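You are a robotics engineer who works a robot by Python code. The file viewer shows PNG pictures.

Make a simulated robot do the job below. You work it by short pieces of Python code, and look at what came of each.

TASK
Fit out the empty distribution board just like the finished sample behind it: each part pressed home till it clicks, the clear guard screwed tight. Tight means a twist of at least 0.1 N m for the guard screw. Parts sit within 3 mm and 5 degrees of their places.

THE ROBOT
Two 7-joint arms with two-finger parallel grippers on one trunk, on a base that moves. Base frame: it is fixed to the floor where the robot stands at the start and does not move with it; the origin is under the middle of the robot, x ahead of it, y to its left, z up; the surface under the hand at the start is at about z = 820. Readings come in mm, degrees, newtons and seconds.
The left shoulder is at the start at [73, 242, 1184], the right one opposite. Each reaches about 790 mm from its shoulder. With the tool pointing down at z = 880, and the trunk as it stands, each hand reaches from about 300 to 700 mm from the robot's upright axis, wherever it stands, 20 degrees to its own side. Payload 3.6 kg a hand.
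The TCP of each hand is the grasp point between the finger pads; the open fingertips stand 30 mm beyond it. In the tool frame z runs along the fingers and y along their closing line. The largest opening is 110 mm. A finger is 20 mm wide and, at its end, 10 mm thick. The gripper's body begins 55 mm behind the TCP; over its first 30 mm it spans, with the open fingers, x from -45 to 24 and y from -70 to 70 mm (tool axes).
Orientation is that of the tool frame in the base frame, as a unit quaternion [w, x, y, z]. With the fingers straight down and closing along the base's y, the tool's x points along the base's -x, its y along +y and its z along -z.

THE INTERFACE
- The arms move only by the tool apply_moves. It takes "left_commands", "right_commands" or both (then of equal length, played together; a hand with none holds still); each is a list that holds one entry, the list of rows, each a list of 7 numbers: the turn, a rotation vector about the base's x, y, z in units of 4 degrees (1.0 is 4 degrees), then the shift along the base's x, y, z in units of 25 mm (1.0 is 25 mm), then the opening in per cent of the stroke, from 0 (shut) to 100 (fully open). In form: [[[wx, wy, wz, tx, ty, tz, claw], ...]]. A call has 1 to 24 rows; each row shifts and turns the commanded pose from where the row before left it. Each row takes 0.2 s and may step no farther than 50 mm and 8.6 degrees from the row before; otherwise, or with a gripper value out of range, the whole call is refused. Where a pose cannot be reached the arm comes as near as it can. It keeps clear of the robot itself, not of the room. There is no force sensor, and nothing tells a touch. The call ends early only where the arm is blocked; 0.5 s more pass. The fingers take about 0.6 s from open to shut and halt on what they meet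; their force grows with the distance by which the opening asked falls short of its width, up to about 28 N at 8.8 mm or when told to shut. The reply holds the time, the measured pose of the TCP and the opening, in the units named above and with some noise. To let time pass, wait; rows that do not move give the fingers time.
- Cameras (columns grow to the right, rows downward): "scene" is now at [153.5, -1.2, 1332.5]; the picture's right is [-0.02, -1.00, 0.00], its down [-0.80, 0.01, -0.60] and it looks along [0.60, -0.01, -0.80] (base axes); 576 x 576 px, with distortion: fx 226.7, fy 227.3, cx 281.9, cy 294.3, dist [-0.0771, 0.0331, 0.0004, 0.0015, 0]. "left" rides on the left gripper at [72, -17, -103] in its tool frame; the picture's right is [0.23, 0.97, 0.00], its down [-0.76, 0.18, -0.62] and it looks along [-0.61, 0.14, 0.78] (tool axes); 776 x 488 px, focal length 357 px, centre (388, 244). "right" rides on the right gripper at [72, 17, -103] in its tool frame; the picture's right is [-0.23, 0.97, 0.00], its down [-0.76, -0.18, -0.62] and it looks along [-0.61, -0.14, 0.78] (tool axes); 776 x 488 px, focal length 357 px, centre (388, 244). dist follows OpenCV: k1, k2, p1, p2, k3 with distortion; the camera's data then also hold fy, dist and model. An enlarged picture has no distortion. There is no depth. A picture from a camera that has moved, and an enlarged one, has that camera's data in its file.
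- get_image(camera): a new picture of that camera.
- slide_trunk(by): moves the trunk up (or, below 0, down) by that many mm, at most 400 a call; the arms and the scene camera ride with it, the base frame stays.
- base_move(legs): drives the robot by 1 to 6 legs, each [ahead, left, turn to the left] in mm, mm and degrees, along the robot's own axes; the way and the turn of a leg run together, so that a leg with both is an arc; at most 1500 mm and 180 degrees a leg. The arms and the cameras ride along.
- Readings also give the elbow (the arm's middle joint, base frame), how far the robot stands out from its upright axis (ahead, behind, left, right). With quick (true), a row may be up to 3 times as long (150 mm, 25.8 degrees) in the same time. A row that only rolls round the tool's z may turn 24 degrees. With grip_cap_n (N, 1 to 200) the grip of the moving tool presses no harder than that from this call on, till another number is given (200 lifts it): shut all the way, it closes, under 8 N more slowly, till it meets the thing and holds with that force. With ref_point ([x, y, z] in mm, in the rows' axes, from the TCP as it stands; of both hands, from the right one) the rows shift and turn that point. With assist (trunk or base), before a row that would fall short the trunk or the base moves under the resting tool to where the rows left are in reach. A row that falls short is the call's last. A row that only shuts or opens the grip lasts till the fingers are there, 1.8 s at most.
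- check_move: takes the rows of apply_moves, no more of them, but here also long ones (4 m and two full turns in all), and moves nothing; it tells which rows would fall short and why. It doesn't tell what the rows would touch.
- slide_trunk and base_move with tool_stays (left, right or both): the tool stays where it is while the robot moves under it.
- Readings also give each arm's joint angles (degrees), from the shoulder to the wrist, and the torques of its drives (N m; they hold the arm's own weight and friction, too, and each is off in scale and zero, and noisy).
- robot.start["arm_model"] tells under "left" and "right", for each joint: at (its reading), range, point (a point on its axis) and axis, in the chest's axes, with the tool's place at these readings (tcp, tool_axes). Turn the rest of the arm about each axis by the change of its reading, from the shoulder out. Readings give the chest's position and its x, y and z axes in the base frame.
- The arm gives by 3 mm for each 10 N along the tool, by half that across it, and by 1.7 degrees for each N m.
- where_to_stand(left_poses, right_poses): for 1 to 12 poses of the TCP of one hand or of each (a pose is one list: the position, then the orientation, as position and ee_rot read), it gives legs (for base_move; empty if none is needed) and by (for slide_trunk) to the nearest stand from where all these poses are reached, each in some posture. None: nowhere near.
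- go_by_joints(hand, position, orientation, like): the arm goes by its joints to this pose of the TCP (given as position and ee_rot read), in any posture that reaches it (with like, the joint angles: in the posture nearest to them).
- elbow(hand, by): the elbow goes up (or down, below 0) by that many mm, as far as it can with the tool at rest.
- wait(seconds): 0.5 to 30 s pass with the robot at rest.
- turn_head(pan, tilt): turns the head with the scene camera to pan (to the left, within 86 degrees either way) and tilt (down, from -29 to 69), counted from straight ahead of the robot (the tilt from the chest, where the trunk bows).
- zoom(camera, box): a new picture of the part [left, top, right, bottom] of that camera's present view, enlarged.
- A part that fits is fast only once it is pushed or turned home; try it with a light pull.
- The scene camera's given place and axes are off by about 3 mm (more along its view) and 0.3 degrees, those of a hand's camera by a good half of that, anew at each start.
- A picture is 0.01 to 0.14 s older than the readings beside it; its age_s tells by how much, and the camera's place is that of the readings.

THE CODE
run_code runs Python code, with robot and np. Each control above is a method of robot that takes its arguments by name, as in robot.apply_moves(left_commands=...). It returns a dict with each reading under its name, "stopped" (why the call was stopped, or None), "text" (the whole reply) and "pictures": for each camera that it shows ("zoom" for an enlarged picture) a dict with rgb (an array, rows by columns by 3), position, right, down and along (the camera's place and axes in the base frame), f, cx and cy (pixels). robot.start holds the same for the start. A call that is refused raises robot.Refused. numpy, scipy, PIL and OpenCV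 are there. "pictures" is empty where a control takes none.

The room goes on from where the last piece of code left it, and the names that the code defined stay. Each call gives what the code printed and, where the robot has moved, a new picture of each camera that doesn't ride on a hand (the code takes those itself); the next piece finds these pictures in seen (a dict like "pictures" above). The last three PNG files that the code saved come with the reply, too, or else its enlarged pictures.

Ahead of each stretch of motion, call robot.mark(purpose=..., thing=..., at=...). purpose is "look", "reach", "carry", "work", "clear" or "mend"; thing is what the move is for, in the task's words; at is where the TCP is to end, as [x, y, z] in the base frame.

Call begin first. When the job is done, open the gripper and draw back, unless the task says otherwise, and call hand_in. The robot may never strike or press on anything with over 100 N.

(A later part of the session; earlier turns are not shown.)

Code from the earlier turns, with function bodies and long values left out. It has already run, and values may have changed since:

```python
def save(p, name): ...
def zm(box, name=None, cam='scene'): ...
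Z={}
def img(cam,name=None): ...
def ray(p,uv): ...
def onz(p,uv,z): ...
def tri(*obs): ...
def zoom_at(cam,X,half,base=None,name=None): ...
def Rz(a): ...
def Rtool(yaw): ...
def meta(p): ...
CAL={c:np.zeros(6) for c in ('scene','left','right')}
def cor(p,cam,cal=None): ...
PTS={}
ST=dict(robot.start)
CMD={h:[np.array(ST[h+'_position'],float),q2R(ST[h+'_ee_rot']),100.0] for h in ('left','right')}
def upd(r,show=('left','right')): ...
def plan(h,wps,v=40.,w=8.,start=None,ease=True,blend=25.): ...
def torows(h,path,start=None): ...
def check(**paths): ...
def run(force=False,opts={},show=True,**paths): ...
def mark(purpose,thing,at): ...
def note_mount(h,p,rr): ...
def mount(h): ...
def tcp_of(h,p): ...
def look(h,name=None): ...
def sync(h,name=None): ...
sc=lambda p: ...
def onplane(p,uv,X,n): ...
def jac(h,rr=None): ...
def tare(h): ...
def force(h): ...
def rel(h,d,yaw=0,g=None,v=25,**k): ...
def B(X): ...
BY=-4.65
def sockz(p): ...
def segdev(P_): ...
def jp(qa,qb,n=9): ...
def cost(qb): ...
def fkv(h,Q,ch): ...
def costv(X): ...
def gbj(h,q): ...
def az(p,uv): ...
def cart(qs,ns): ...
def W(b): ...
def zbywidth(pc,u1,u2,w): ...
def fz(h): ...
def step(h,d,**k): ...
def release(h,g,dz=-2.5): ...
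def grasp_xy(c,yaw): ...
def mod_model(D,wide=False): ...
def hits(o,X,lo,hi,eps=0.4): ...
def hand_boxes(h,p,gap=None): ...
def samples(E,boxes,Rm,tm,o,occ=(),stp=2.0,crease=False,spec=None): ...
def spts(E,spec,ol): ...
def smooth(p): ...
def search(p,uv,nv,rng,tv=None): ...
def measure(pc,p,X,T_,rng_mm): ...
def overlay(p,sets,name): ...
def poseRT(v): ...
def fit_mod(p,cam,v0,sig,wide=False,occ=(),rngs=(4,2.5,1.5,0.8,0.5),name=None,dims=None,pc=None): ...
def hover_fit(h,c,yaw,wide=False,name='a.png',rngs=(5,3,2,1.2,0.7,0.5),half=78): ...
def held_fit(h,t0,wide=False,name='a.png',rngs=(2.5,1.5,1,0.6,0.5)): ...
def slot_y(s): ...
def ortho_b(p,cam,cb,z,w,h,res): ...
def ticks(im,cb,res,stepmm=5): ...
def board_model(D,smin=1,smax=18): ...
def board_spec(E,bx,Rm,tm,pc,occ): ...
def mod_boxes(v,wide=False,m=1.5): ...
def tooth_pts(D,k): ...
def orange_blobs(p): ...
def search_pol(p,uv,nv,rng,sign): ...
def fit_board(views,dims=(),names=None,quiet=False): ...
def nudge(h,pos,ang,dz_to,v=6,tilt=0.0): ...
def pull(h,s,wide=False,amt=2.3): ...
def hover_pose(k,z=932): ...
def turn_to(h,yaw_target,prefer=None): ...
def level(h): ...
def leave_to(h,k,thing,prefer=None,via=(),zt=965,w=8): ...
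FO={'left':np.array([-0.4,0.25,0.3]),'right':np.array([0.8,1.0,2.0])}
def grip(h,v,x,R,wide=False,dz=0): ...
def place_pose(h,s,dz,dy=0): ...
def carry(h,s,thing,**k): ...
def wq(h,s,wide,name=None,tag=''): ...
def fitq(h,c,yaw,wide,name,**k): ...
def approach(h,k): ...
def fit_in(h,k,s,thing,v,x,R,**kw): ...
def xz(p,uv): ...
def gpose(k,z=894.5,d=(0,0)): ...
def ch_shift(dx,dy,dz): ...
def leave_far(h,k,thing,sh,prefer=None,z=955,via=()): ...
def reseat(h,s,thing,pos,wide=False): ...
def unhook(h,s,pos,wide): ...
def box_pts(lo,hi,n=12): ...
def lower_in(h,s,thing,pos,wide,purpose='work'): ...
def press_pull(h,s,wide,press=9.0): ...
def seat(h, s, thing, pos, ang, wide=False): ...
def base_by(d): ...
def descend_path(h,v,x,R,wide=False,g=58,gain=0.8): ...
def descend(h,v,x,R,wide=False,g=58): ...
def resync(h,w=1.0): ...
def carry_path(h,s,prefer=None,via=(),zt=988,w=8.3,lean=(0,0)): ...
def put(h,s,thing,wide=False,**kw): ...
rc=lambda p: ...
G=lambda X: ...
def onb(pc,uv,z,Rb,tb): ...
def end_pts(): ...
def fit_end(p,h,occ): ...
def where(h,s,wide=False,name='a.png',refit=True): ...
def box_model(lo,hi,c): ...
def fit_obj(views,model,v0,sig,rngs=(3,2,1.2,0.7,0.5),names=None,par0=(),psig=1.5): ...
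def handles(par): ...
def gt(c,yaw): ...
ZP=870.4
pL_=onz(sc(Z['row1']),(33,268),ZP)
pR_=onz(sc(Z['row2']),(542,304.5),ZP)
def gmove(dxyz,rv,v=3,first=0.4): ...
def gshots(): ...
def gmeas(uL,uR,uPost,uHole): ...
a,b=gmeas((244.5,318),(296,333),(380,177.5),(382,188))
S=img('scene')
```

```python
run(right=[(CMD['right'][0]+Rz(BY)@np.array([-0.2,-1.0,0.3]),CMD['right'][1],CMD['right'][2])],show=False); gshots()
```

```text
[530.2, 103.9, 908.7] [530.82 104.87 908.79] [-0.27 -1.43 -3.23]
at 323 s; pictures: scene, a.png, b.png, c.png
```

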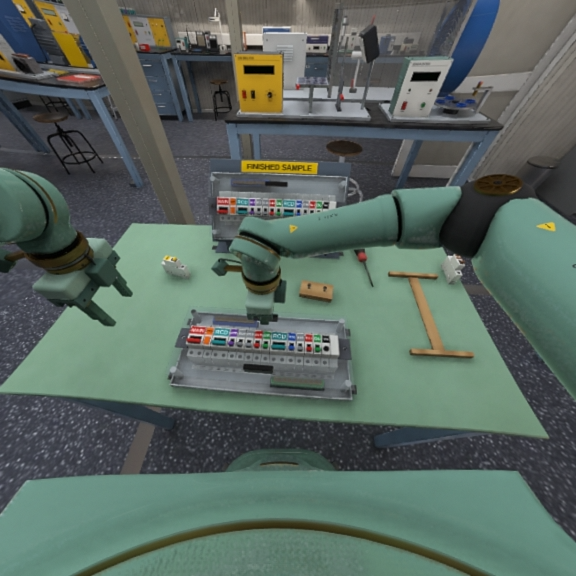

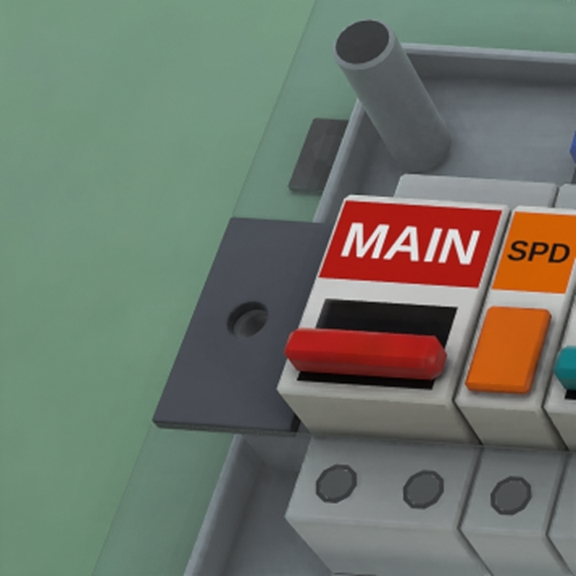

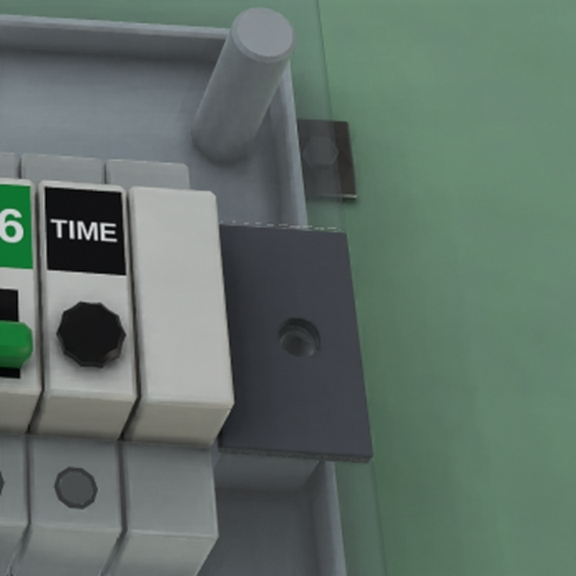

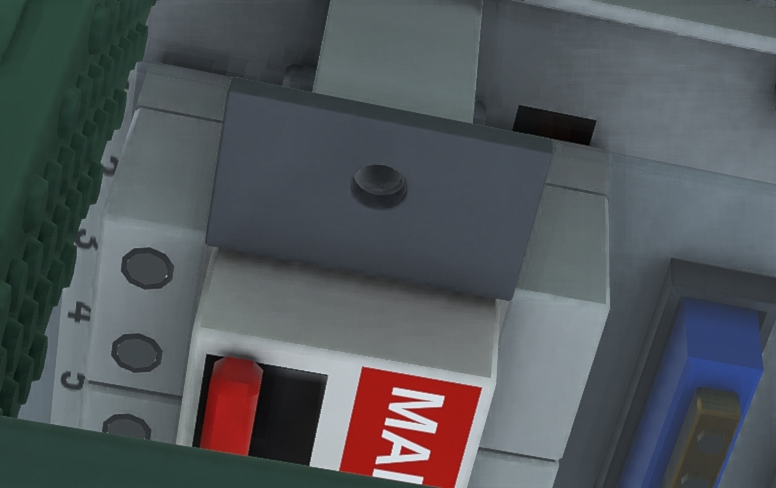

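```python
import inspect
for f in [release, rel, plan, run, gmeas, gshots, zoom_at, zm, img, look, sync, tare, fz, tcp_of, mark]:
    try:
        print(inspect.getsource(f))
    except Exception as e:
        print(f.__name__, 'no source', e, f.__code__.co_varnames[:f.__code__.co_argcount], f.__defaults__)
print(CMD)
print({k:v for k,v in ST.items() if k not in ('pictures','text')})
p=img('scene','cur')
```

```text
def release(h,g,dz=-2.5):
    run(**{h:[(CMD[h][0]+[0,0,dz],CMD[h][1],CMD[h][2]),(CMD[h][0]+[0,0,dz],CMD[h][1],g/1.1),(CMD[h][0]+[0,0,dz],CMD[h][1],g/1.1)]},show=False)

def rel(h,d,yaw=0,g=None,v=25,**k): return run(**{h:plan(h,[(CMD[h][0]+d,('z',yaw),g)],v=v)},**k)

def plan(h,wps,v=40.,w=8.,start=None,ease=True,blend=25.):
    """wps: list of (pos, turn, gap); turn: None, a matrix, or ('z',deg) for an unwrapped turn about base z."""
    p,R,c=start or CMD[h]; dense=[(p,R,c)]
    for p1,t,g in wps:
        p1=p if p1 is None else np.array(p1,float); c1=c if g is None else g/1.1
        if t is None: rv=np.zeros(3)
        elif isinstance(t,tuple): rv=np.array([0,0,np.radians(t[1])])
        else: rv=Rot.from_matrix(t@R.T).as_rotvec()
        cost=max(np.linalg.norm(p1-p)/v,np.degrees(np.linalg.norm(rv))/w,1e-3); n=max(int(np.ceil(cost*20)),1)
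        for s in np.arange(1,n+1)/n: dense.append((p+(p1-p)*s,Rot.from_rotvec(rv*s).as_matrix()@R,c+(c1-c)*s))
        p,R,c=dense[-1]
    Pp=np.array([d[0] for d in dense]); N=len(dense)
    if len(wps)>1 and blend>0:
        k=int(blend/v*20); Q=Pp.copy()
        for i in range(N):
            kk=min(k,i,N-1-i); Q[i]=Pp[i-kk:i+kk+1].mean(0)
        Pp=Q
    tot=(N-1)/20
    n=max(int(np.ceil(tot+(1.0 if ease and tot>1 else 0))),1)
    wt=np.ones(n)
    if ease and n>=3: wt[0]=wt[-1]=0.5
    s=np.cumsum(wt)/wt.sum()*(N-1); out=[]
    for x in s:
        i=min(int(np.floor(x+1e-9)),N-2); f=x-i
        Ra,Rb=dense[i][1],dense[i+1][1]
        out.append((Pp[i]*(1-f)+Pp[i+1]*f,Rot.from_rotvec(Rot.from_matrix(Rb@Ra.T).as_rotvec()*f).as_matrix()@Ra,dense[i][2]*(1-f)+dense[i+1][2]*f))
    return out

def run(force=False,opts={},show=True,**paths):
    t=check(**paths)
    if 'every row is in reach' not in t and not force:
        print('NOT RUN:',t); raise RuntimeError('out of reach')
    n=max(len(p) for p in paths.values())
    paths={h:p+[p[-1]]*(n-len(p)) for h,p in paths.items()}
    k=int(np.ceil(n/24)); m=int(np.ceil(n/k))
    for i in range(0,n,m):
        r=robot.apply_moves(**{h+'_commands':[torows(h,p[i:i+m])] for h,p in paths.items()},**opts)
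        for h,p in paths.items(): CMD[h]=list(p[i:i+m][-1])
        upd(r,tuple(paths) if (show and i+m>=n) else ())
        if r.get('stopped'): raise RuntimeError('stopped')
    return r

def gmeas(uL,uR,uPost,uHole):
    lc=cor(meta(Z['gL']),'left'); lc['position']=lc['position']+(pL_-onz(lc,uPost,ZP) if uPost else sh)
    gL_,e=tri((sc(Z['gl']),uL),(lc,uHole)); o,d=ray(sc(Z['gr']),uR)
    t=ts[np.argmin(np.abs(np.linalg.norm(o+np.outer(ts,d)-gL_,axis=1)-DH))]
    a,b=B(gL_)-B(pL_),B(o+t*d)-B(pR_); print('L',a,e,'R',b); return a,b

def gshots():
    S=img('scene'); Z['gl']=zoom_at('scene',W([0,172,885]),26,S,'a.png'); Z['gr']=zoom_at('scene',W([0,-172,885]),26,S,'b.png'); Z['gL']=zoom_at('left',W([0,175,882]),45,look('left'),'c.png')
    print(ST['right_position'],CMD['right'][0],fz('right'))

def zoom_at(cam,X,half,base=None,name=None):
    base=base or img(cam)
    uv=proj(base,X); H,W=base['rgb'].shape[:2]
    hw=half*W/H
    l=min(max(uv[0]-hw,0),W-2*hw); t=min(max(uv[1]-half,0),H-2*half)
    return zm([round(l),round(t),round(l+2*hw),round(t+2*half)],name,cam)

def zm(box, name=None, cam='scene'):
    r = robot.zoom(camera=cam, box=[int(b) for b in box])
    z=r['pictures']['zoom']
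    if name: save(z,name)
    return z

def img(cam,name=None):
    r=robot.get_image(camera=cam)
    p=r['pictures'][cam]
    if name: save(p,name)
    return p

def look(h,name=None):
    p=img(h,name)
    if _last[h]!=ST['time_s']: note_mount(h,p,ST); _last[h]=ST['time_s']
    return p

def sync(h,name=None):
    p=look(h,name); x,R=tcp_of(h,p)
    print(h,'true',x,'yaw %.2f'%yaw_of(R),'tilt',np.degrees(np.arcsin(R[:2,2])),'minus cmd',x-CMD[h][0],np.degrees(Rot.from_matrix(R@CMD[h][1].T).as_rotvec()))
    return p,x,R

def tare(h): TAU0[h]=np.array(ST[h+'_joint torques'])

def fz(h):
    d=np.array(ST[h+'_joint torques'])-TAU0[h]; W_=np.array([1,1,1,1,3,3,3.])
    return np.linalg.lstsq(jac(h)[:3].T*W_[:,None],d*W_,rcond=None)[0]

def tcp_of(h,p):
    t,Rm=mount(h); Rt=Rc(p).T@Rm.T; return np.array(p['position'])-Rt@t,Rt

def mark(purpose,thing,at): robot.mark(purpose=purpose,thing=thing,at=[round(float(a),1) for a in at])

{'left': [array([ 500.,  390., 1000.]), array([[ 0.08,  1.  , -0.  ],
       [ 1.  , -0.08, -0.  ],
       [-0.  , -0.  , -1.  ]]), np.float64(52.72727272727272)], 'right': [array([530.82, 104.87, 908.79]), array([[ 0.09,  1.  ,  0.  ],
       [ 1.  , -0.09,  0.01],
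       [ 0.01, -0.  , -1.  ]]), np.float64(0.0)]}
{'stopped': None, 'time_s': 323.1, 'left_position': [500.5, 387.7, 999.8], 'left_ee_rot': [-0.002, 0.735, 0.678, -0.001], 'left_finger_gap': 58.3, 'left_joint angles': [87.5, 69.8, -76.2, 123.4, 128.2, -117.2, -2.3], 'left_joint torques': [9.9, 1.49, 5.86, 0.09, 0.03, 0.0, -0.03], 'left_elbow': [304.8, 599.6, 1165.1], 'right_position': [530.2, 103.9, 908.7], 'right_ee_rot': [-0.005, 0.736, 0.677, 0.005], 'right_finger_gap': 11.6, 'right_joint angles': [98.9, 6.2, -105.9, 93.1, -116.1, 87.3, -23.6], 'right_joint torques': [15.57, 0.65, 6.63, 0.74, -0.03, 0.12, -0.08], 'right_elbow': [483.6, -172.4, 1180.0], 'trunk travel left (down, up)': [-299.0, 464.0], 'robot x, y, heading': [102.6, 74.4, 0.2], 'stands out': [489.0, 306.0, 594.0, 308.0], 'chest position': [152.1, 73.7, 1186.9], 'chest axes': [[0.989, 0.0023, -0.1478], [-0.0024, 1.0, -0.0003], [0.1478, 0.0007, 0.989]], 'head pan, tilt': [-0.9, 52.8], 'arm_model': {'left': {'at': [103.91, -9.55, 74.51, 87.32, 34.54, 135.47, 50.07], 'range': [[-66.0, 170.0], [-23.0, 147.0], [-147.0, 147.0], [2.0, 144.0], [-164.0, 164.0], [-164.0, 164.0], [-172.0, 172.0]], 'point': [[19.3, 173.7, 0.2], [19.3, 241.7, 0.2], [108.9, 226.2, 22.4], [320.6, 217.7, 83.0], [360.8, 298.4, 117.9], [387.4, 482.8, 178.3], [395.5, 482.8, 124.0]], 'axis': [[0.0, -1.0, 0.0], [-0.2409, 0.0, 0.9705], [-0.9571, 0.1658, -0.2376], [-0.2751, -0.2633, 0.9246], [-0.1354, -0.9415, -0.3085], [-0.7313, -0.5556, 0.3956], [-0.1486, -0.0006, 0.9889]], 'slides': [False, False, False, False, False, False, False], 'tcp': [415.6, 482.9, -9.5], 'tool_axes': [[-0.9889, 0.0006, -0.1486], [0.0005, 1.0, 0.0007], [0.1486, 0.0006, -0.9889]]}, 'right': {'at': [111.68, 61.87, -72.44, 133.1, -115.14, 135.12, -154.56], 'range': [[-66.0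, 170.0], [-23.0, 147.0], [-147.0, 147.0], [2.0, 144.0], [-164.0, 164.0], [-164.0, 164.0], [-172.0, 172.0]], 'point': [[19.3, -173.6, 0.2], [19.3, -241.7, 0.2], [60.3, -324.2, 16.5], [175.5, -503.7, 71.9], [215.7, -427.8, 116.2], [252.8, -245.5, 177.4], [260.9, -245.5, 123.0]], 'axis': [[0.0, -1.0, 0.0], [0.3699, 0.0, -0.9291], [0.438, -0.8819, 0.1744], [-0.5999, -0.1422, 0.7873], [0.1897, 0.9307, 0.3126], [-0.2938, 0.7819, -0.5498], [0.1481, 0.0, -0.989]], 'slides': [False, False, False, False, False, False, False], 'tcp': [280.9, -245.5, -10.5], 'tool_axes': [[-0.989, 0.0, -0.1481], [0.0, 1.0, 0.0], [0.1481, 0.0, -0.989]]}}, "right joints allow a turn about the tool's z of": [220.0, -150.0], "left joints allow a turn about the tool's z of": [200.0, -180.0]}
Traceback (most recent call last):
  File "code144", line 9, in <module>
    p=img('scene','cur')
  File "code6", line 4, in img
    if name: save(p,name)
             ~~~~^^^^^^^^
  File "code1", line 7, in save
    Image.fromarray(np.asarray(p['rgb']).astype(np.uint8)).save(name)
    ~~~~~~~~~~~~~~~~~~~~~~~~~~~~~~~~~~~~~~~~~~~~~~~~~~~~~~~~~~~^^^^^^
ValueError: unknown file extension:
at 323 s; pictures: none, as the robot has not moved
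```

```python
S=img('scene','cur.png'); L=look('left','l.png'); Rr=look('right','r.png')
print(pL_,pR_,ZP)
```

```text
[487.24 288.16 870.4 ] [458.28 -69.73 870.4 ] 870.4
at 323 s; pictures: cur.png, l.png, r.png
```

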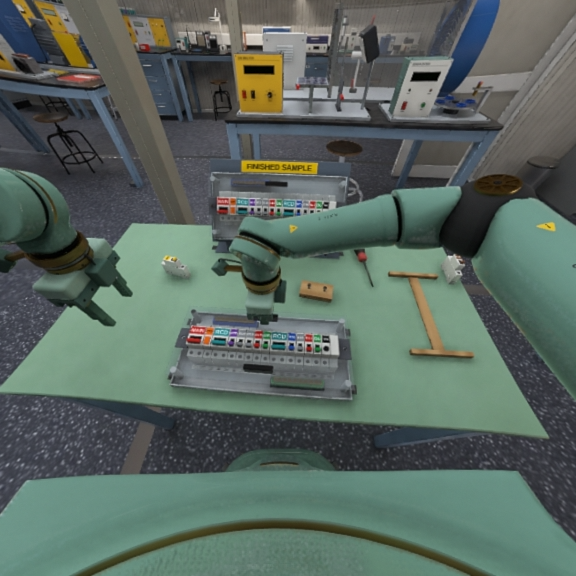

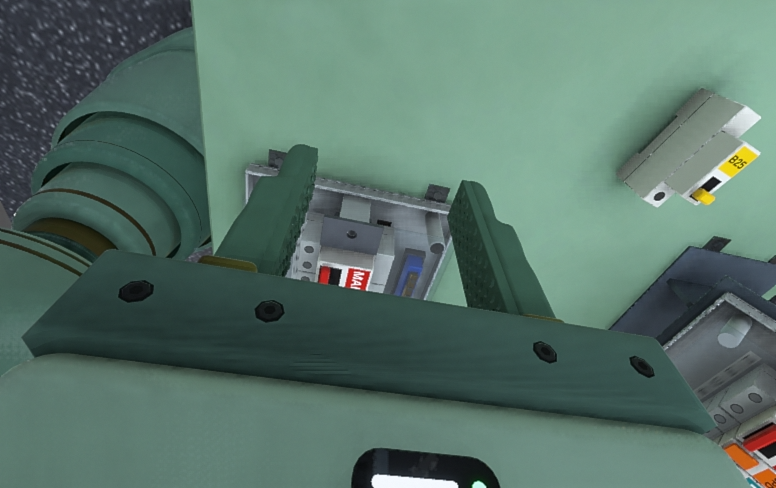

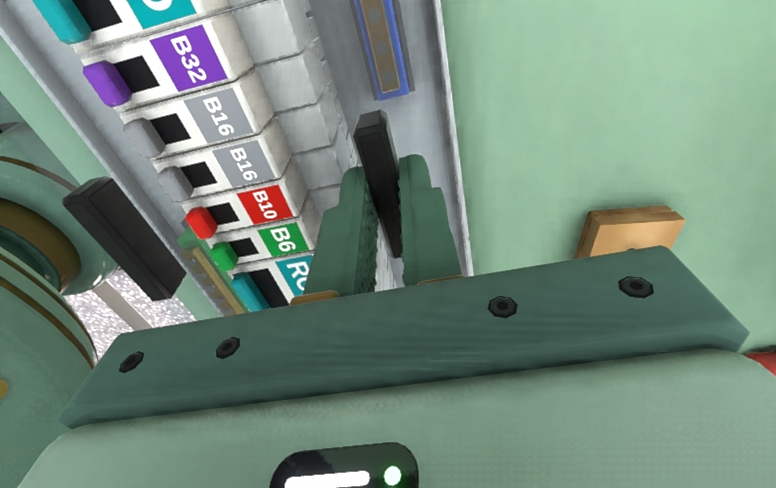

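```python
gmeas((247.5,319.5),(299.5,337.5),(379,174),(379,186))
Z['scr']=zoom_at('scene',[650,-31,845],22,S,'a.png')
save(Z['gL'],'b.png'); save(Z['gr'],'c.png')
print(PTS['scr1'],PTS['scr2'])
print(sorted(Z.keys()))
```

```text
L [0.13 0.72 3.81] [0.08 0.08] R [-1.61  0.73  6.28]
[655.29  -9.97 851.71] [645.51 -52.62 851.72]
['L1', 'R1', 'R2', 'a', 'a2', 'a3', 'b', 'b1', 'b2', 'b_', 'base', 'bl', 'blue', 'blueR', 'c1', 'c2', 'c3', 'c_', 'd1', 'd2', 'e1', 'e2', 'e3', 'g1', 'g5', 'gL', 'gb', 'gd2', 'gd3', 'gd4', 'gfar', 'ghand', 'gl', 'gr', 'heldblue0', 'heldblue1', 'k1', 'k2', 'k3', 'k4', 'legs', 'p1', 'p2', 'p3', 'p4', 'p5', 'p6', 'p7', 'row1', 'row2', 's1', 's2', 'sb1', 'sb2', 'sb3', 'sb4', 'scr', 'scrS', 'sd2', 'sd3', 'sd4', 'sdtip', 'sg2', 'sg3', 'sl', 'sock', 'sr', 't1']
at 323 s; pictures: a.png, b.png, c.png
```

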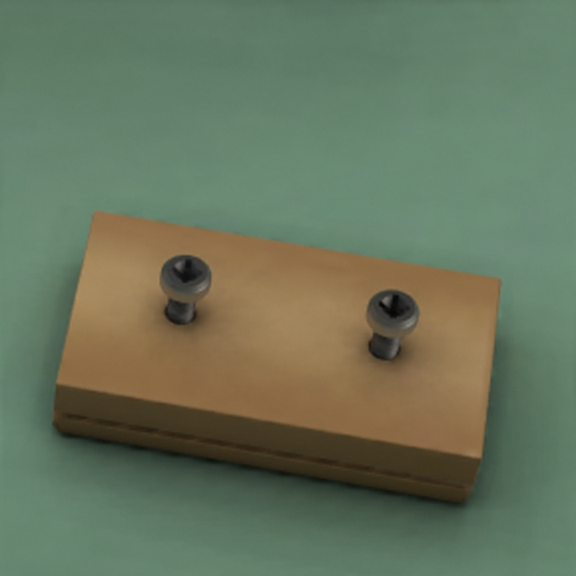

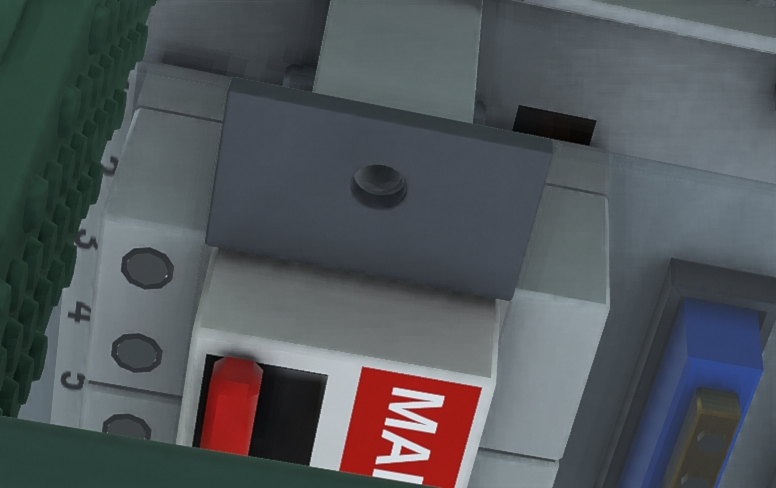

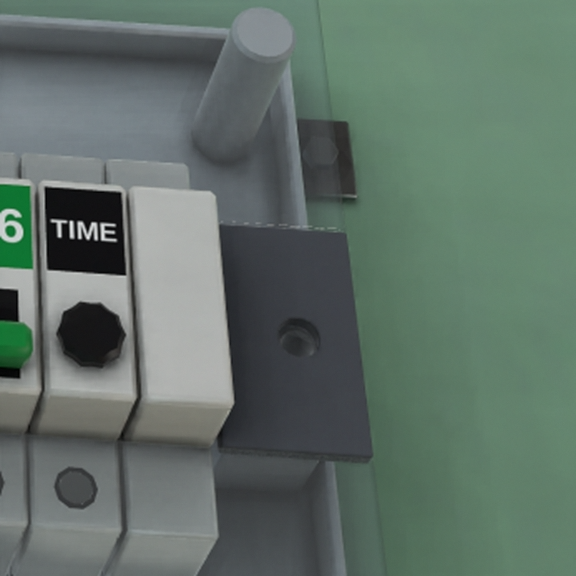

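```python
p0=CMD['right'][0].copy()
s2=np.array(PTS['scr2']); Rs=Rtool(-95)
pth=plan('right',[(p0+[0,0,42],None,28),([s2[0]-25,s2[1]+35,945],Rs,28),([s2[0],s2[1],897],None,28)],v=35,blend=20,start=(p0,CMD['right'][1],28/1.1))
print(check(right=pth))
mark('clear','clear guard',p0+[0,0,42])
release('right',28,0)
mark('reach','guard screw',[s2[0],s2[1],874])
run(right=pth)
p,x,R=sync('right','r.png')
S=img('scene'); Z['gl']=zoom_at('scene',W([0,172,885]),26,S,'a.png'); Z['gr']=zoom_at('scene',W([0,-172,885]),26,S,'b.png'); Z['gL']=zoom_at('left',W([0,175,882]),45,look('left'),'c.png')
```

```text
every row is in reach
right t 326.2 [645.5 -55.3 895. ] err [-0.01 -2.68 -2.  ] yaw -94.78 roterr [ 0.39 -0.42  0.22] gap 27.6 
   q [  99.   24. -110.   82. -110.   83.  -52.] tau [17.53  1.13  7.07  0.29 -0.1  -0.21 -0.07]
right true [645.26 -54.13 894.95] yaw -94.76 tilt [0.37 0.46] minus cmd [-0.25 -1.52 -2.05] [ 0.46 -0.37  0.24]
at 326 s; pictures: scene, a.png, b.png, c.png
```

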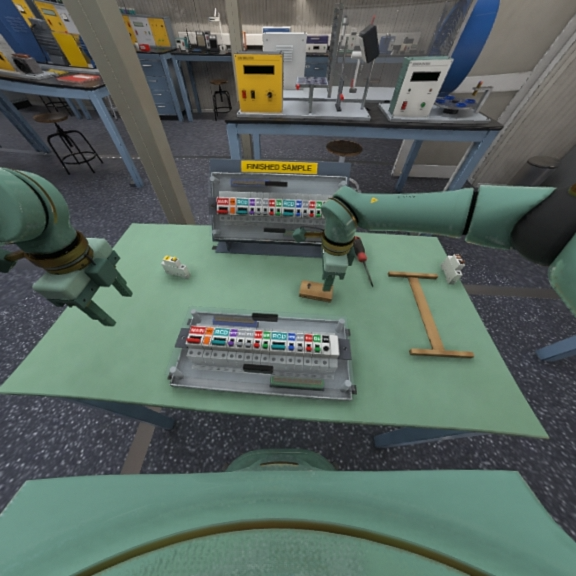

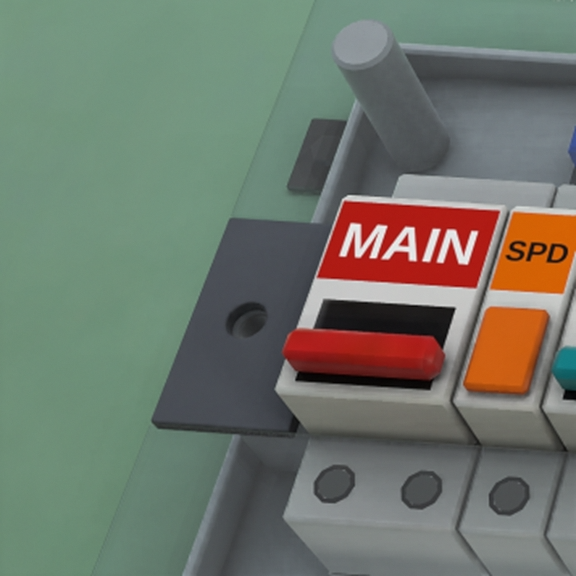

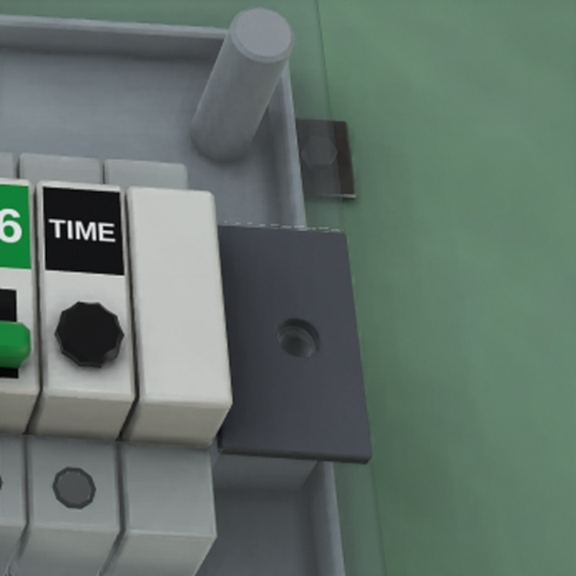

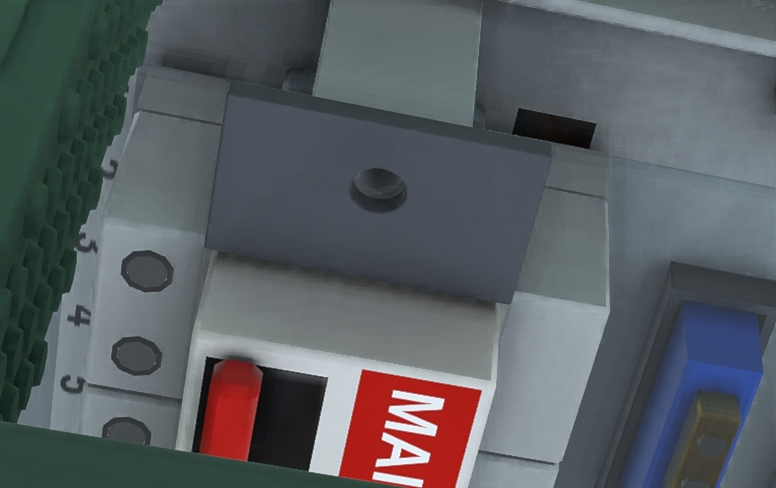

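```python
p=look('right','r.png'); Z['s2R']=zoom_at('right',[s2[0],s2[1]+15,850],70,p,'a.png'); Z['s2S']=zoom_at('scene',[650,-40,860],28,S,'b.png')
print(FO)
```

```text
{'left': array([-0.4 ,  0.25,  0.3 ]), 'right': array([0.8, 1. , 2. ])}
at 326 s; pictures: r.png, a.png, b.png
```

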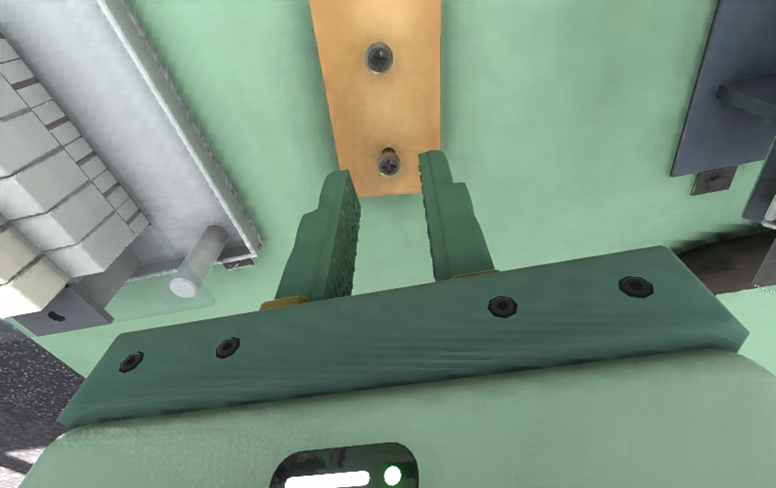

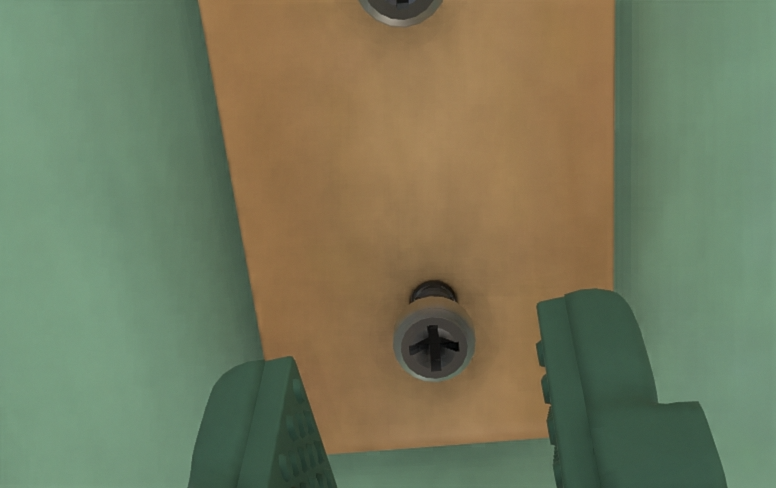

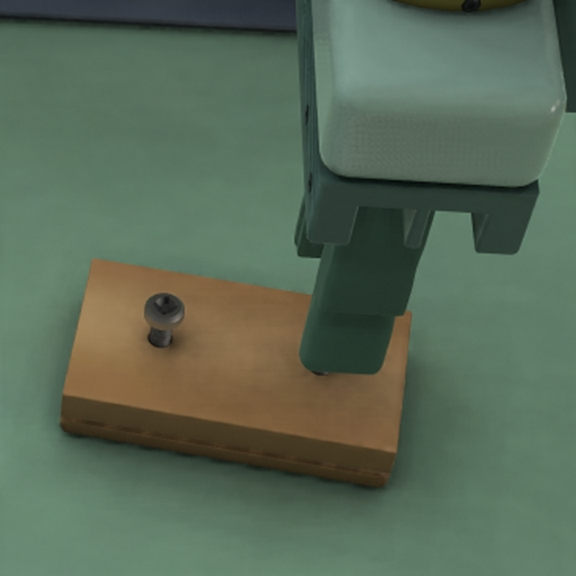

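```python
Z['s2z']=zoom_at('right',[s2[0],s2[1],848],24,p,'a.png'); Z['s1z']=zoom_at('right',PTS['scr1'],24,p,'b.png')
def fframe(h,p):
    x,R=tcp_of(h,p); return x+R@FO[h],R
xf,Rf=fframe('right',p)
c=cor(meta(Z['s2R']),'right')
X,e=tri((c,(434,345)),(sc(Z['scr']),(393,308))); print(X,e, Rf.T@(X-xf))
X2=onz(c,(434,345),851.7); print(X2,Rf.T@(X2-xf))
print('dia',np.linalg.norm(onz(c,(393,340),850)-onz(c,(475,340),850)), np.linalg.norm(onz(c,(408,297),836.5)-onz(c,(458,297),836.5)))
print(CAL)
# finger corners
for uv in [(293,357),(538,303)]:
    o,d=ray(c,uv); ol=Rf.T@(o-xf); dl=Rf.T@d; print(ol+dl*(30-ol[2])/dl[2])
    o,d=ray(Z['s2R'],uv); ol=Rf.T@(o-xf); dl=Rf.T@d; print(' raw',ol+dl*(30-ol[2])/dl[2])
```

```text
[647.04 -52.93 849.74] [0.22 0.22] [ 0.16  0.41 43.23]
[647.3  -51.78 851.7 ] [ 1.34  0.58 41.28]
dia 10.623631705790254 6.906190778507538
{'scene': array([ 2.07, -3.21,  4.98,  0.05,  0.03, -0.22]), 'left': array([ 0.44,  1.24,  0.83,  0.15,  0.2 , -0.03]), 'right': array([ 0.6 , -0.44,  0.05, -0.28, -0.12,  0.07])}
[  9.15 -14.88  30.  ]
 raw [  9.56 -15.12  30.  ]
[ 9.23 14.79 30.  ]
 raw [ 9.67 14.54 30.  ]
at 326 s; pictures: a.png, b.png
```

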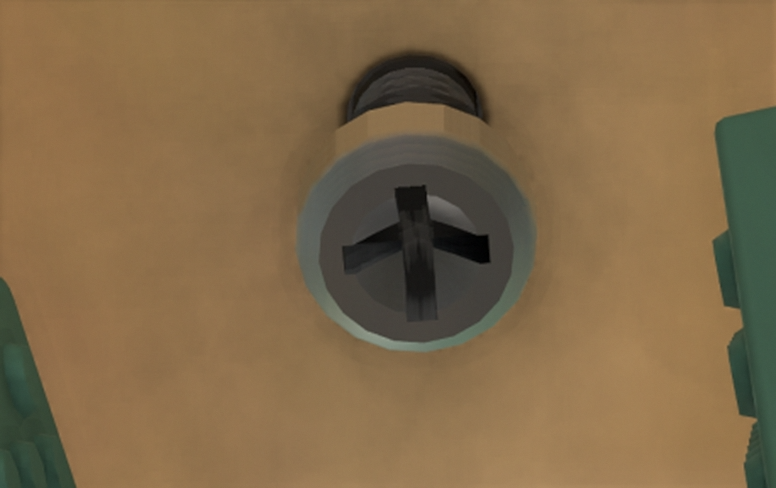

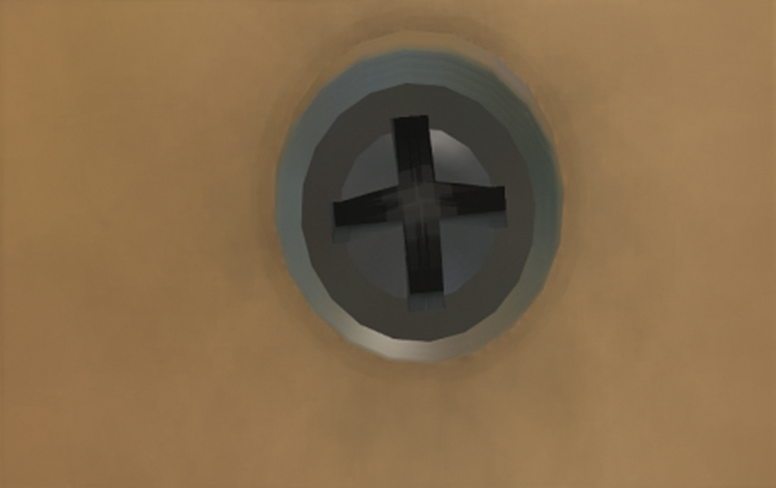

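```python
d=Rf@np.array([0.6,0.5,19.5])
rel('right',d,g=20,v=20)
p,x,R=sync('right'); xf,Rf=fframe('right',p)
Z['s2b']=zoom_at('right',xf+Rf@[0,0,26],40,p,'a.png')
```

```text
right t 326.9 [646.6 -52.6 876. ] err [ 0.41 -0.7  -1.51] yaw -94.78 roterr [ 0.39 -0.42  0.22] gap 19.6 
   q [  97.   23. -110.   80. -111.   82.  -52.] tau [17.46  1.36  7.04  0.4  -0.07 -0.22 -0.08]
right true [646.82 -52.89 877.05] yaw -94.84 tilt [0.4  0.52] minus cmd [ 0.63 -0.98 -0.45] [ 0.52 -0.4   0.17]
at 327 s; pictures: scene, a.png
```

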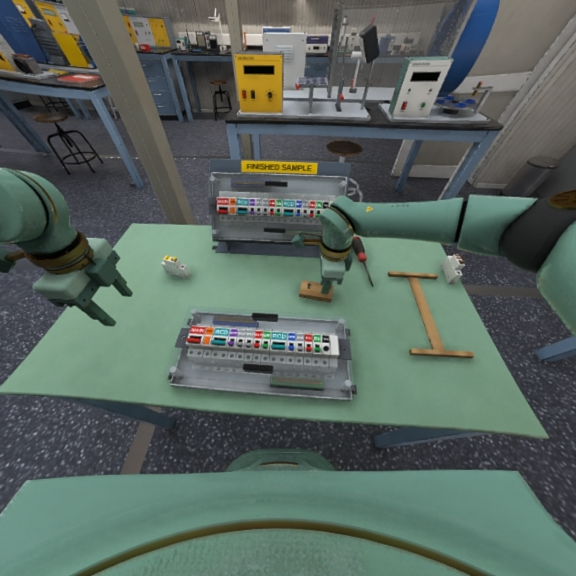

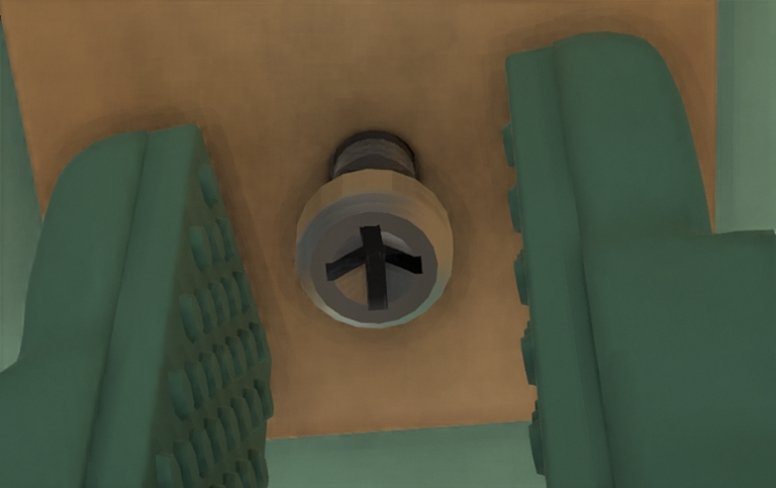

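```python
def fray(h,z,uv,raw=False):
    """ray in the finger frame"""
    x,R=tcp_of(h,z); x=x+R@FO[h]
    o,d=ray(z if raw else cor(meta(z),h),uv); return R.T@(o-x),R.T@d
def fatz(h,z,uv,zz):
    o,d=fray(h,z,uv); return o+d*(zz-o[2])/d[2]
c=cor(meta(Z['s2b']),'right')
X,e=tri((c,(375,269)),(sc(Z['scr']),(393,308))); print(X,e, Rf.T@(X-xf))
for zz in (22,24,26): print(fatz('right',Z['s2b'],(375,269),zz), np.linalg.norm(fatz('right',Z['s2b'],(297,258),zz+2)-fatz('right',Z['s2b'],(453,250),zz+2)), fatz('right',Z['s2b'],(374,131),zz+14))
for uv in [(195,124),(506,56)]: print(fatz('right',Z['s2b'],uv,30))
```

```text
[646.96 -53.26 850.14] [0.22 0.22] [-1.42 -0.99 24.91]
[ 0.01 -0.53 22.  ] 10.618813457170797 [ 3.03  0.07 36.  ]
[-1.13 -0.81 24.  ] 10.783655421870913 [ 2.05 -0.17 38.  ]
[-2.27 -1.08 26.  ] 10.948497386571034 [ 1.07 -0.41 40.  ]
[  9.29 -10.96  30.  ]
[ 9.31 10.64 30.  ]
at 327 s; pictures: none, as the robot has not moved
```

```python
d=Rf@np.array([-1.2,-0.8,2.5])
P_,R_,c_=CMD['right']
run(right=[(P_+d,R_,c_),(P_+d,R_,c_),(P_+d,R_,0.)],opts={'grip_cap_n':20})
p,x,R=sync('right'); xf,Rf=fframe('right',p)
Z['s2c']=zoom_at('right',xf+Rf@[0,0,26],40,p,'a.png')
tare('right')
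```

```text
right t 328.7 [644.9 -53.8 875.4] err [-0.41 -0.79  0.41] yaw -94.78 roterr [ 0.39 -0.42  0.22] gap 9.8 
   q [  97.   23. -110.   80. -111.   81.  -52.] tau [17.26  1.55  6.31  0.15 -0.03 -0.06 -0.11]
right true [644.44 -53.08 874.77] yaw -94.74 tilt [0.46 0.33] minus cmd [-0.86 -0.07 -0.22] [ 0.33 -0.46  0.26]
at 329 s; pictures: scene, a.png
```

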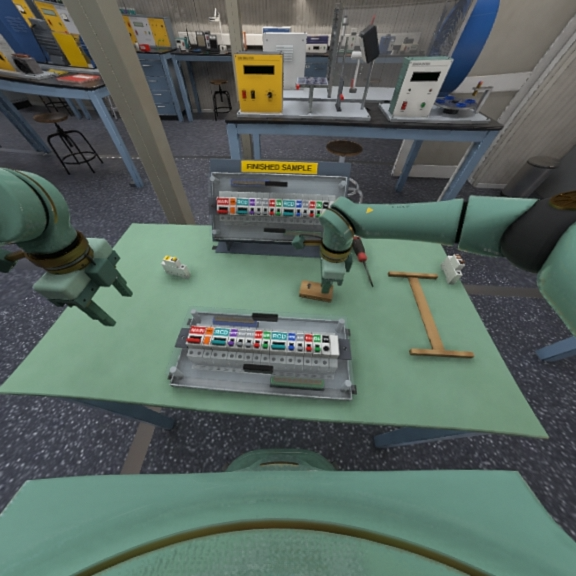

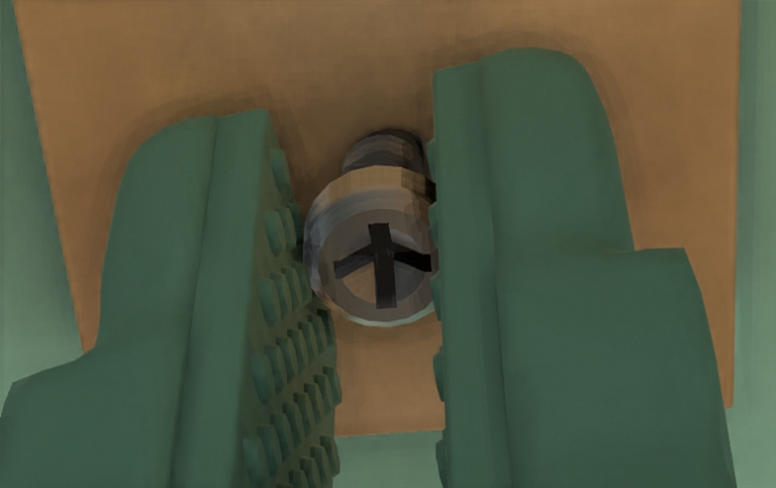

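```python
P_,R_,c_=CMD['right']
# hole R as the right camera tends to see things: ~ +1 mm x of the scene figure
tgt=np.array([pR_[0]-0.3,pR_[1]-0.3,938.])
pth=plan('right',[(P_+[0,0,26],None,None)],v=14)[:-1]
st=pth[-1]
pth+=plan('right',[(P_+[0,0,62],None,None),([tgt[0]+45,tgt[1],952],None,None),(tgt,None,None)],v=35,blend=18,start=st)
for q in pth: print(q[0])
mark('carry','guard screw',[tgt[0],tgt[1],912])
run(right=pth)
p,x,R=sync('right','r.png'); xf,Rf=fframe('right',p)
Z['h1']=zoom_at('right',xf+Rf@[0,0,45],50,p,'a.png')
S=img('scene'); Z['h1S']=zoom_at('scene',[pR_[0],pR_[1],890],26,S,'b.png')
```

```text
[645.31 -53.01 881.49]
[645.31 -53.01 894.49]
[645.31 -53.01 910.89]
[636.81 -54.02 936.15]
[605.5  -57.77 941.19]
[572.43 -61.72 944.68]
[539.36 -65.68 948.16]
[506.37 -69.28 950.43]
[474.05 -70.03 943.  ]
[457.98 -70.03 938.  ]
right t 331.5 [456.3 -71.7 939.1] err [-1.68 -1.67  1.1 ] yaw -95.11 roterr [ 0.55 -0.43 -0.11] gap 9.8 
   q [ 106.   41. -110.  131. -122.   88.  -20.] tau [12.51 -0.01  6.46  0.96 -0.05 -0.15 -0.13]
right true [457.55 -71.56 937.49] yaw -94.98 tilt [0.41 0.51] minus cmd [-0.43 -1.53 -0.51] [ 0.51 -0.41  0.02]
at 332 s; pictures: scene, r.png, a.png, b.png
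```

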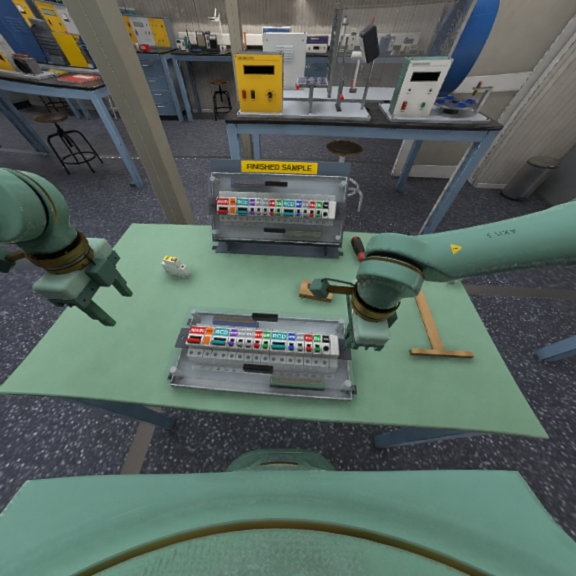

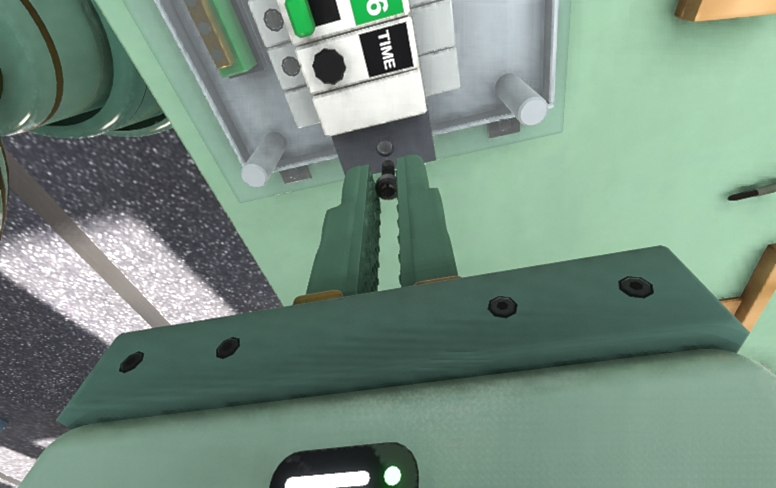

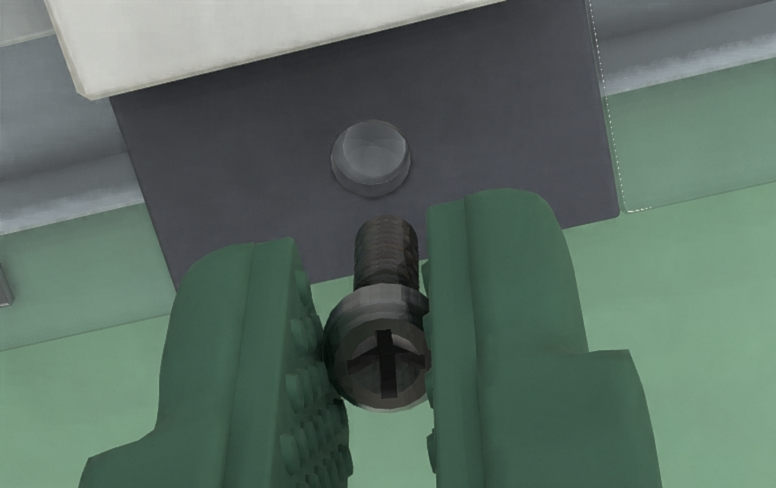

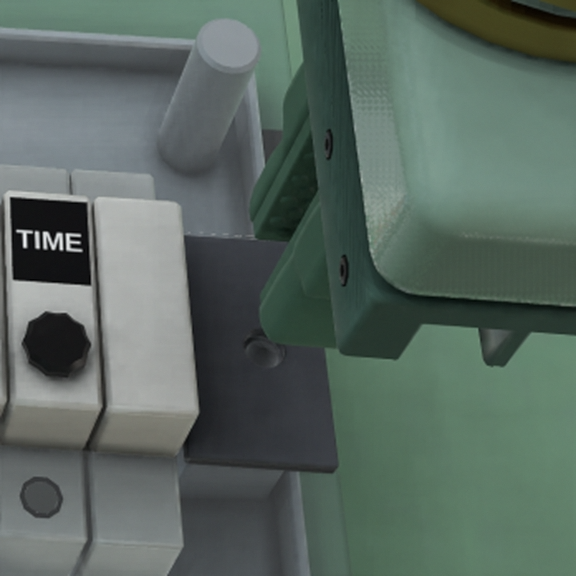

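```python
z=Z['h1']
Z['h1z']=zoom_at('right',xf+Rf@[0,0,48],26,p,'a.png')
for zz in (22,24,26): print('head',fatz('right',z,(388,365),zz))
for zz in (40,42,44,46,48,50): print('tip edge',fatz('right',z,(386,216),zz), np.linalg.norm(fatz('right',z,(354,255),zz)-fatz('right',z,(419,248),zz)))
c=cor(meta(z),'right')
for uv,zz in [((371,159),873.6),((375,150),870.4)]:
    X=onz(c,uv,zz); print('hole',X,Rf.T@(X-xf))
print(np.linalg.norm(onz(c,(331,162),873.6)-onz(c,(411,156),873.6)))
X,e=tri((c,(371,159)),(sc(Z['gr']),(298,338.5))); print('tri',X,e,Rf.T@(X-xf))
```

```text
head [ 0.02  0.16 22.  ]
head [-1.12 -0.1  24.  ]
head [-2.26 -0.37 26.  ]
tip edge [ 4.73  1.09 40.  ] 5.9574675984405
tip edge [ 3.79  0.87 42.  ] 6.039748327142555
tip edge [ 2.86  0.65 44.  ] 6.12202905584461
tip edge [ 1.93  0.43 46.  ] 6.204309784546667
tip edge [ 0.99  0.21 48.  ] 6.286590513248723
tip edge [ 0.06 -0.01 50.  ] 6.368871241950781
hole [457.78 -69.26 873.6 ] [ 0.91 -1.38 61.91]
hole [458.03 -69.77 870.4 ] [ 0.39 -1.1  65.1 ]
8.115881760106983
tri [457.8  -69.49 873.58] [0.21 0.21] [ 0.67 -1.34 61.93]
at 332 s; pictures: a.png
```

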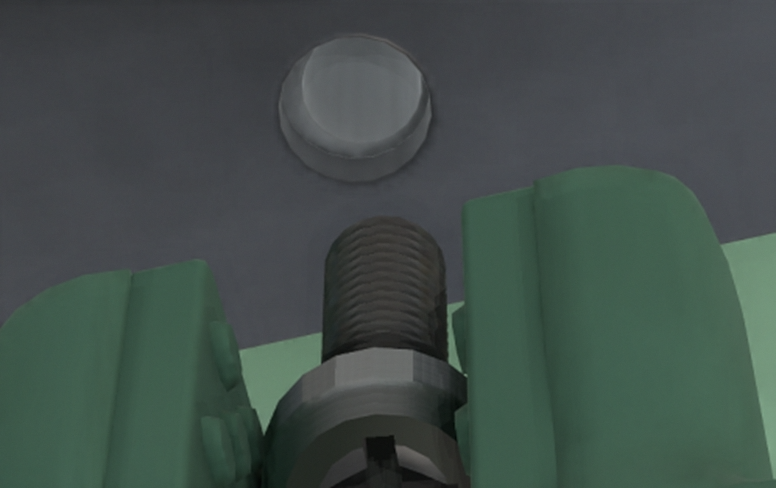

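```python
d=Rf@np.array([1.6,-1.0,14.])
rel('right',d,v=10)
def sshot(h,name='a.png',zz=42,half=26):
    global xf,Rf,p
    p,x,R=sync(h); xf,Rf=fframe(h,p)
    z=zoom_at(h,xf+Rf@[0,0,zz],half,p,name); print('fz',fz(h)); return z
Z['h2']=sshot('right'); tare('right')
```

```text
right t 332.9 [457.2 -69.4 924.2] err [-0.03 -1.18  0.19] yaw -95.11 roterr [ 0.39 -0.26 -0.11] gap 9.8 
   q [ 104.   40. -112.  130. -124.   87.  -20.] tau [12.56  0.01  6.52  1.89 -0.03 -0.09 -0.1 ]
right true [457.36 -69.76 921.89] yaw -95.15 tilt [0.26 0.57] minus cmd [ 0.13 -1.53 -2.12] [ 0.57 -0.26 -0.15]
fz [-2.47  3.99 -8.19]
at 333 s; pictures: scene, a.png
```

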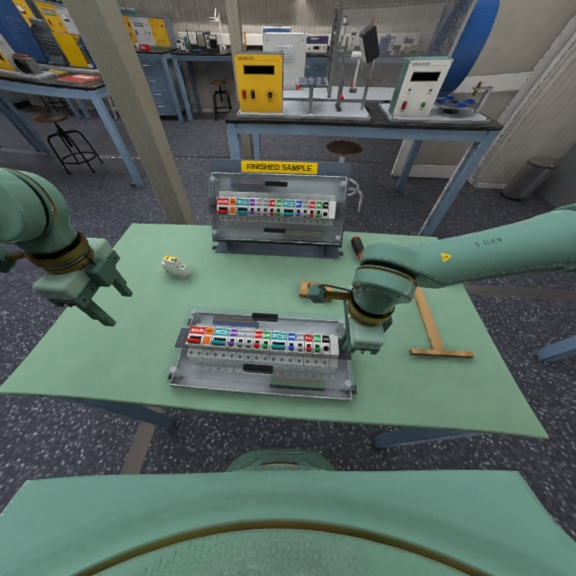

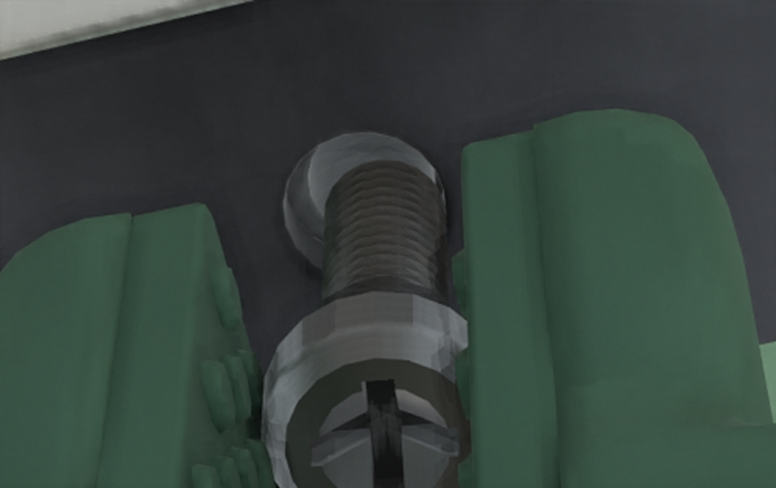

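```python
z=Z['h2']
for zz in (46.5,47.5,48.5):
    print('guard hole',fatz('right',z,(366,211),zz),'dia',np.linalg.norm(fatz('right',z,(283,215),zz)-fatz('right',z,(449,207),zz)),'post',fatz('right',z,(373.5,195),zz+3.2))
print('tip',fatz('right',z,(385.5,221),46),'head',fatz('right',z,(385,452),24))
```

```text
guard hole [-0.62 -1.09 46.5 ] dia 8.219279031467435 post [-1.39 -0.9  49.7 ]
guard hole [-1.1  -1.21 47.5 ] dia 8.273609116510432 post [-1.87 -1.02 50.7 ]
guard hole [-1.58 -1.33 48.5 ] dia 8.32793920155344 post [-2.35 -1.13 51.7 ]
tip [-1.12 -0.21 46.  ] head [-1.28 -0.27 24.  ]
at 333 s; pictures: none, as the robot has not moved
```

```python
P_,R_,c_=CMD['right']
run(right=[(P_+Rf@[-0.1,-0.85,0.5],R_,c_),(P_+Rf@[-0.1,-0.85,3.2],R_,c_)])
Z['h3']=sshot('right')
```

```text
right t 333.9 [456.3 -69.8 921.1] err [-0.08 -1.58  0.29] yaw -95.11 roterr [ 0.38 -0.58 -0.11] gap 9.8 
   q [ 104.   40. -112.  130. -125.   87.  -19.] tau [13.08  0.07  6.65  1.35 -0.01 -0.08 -0.13]
right true [457.18 -68.93 920.46] yaw -94.98 tilt [0.43 0.47] minus cmd [ 0.79 -0.71 -0.35] [ 0.47 -0.43  0.02]
fz [ 0.43 -0.4   0.95]
at 334 s; pictures: scene, a.png
```

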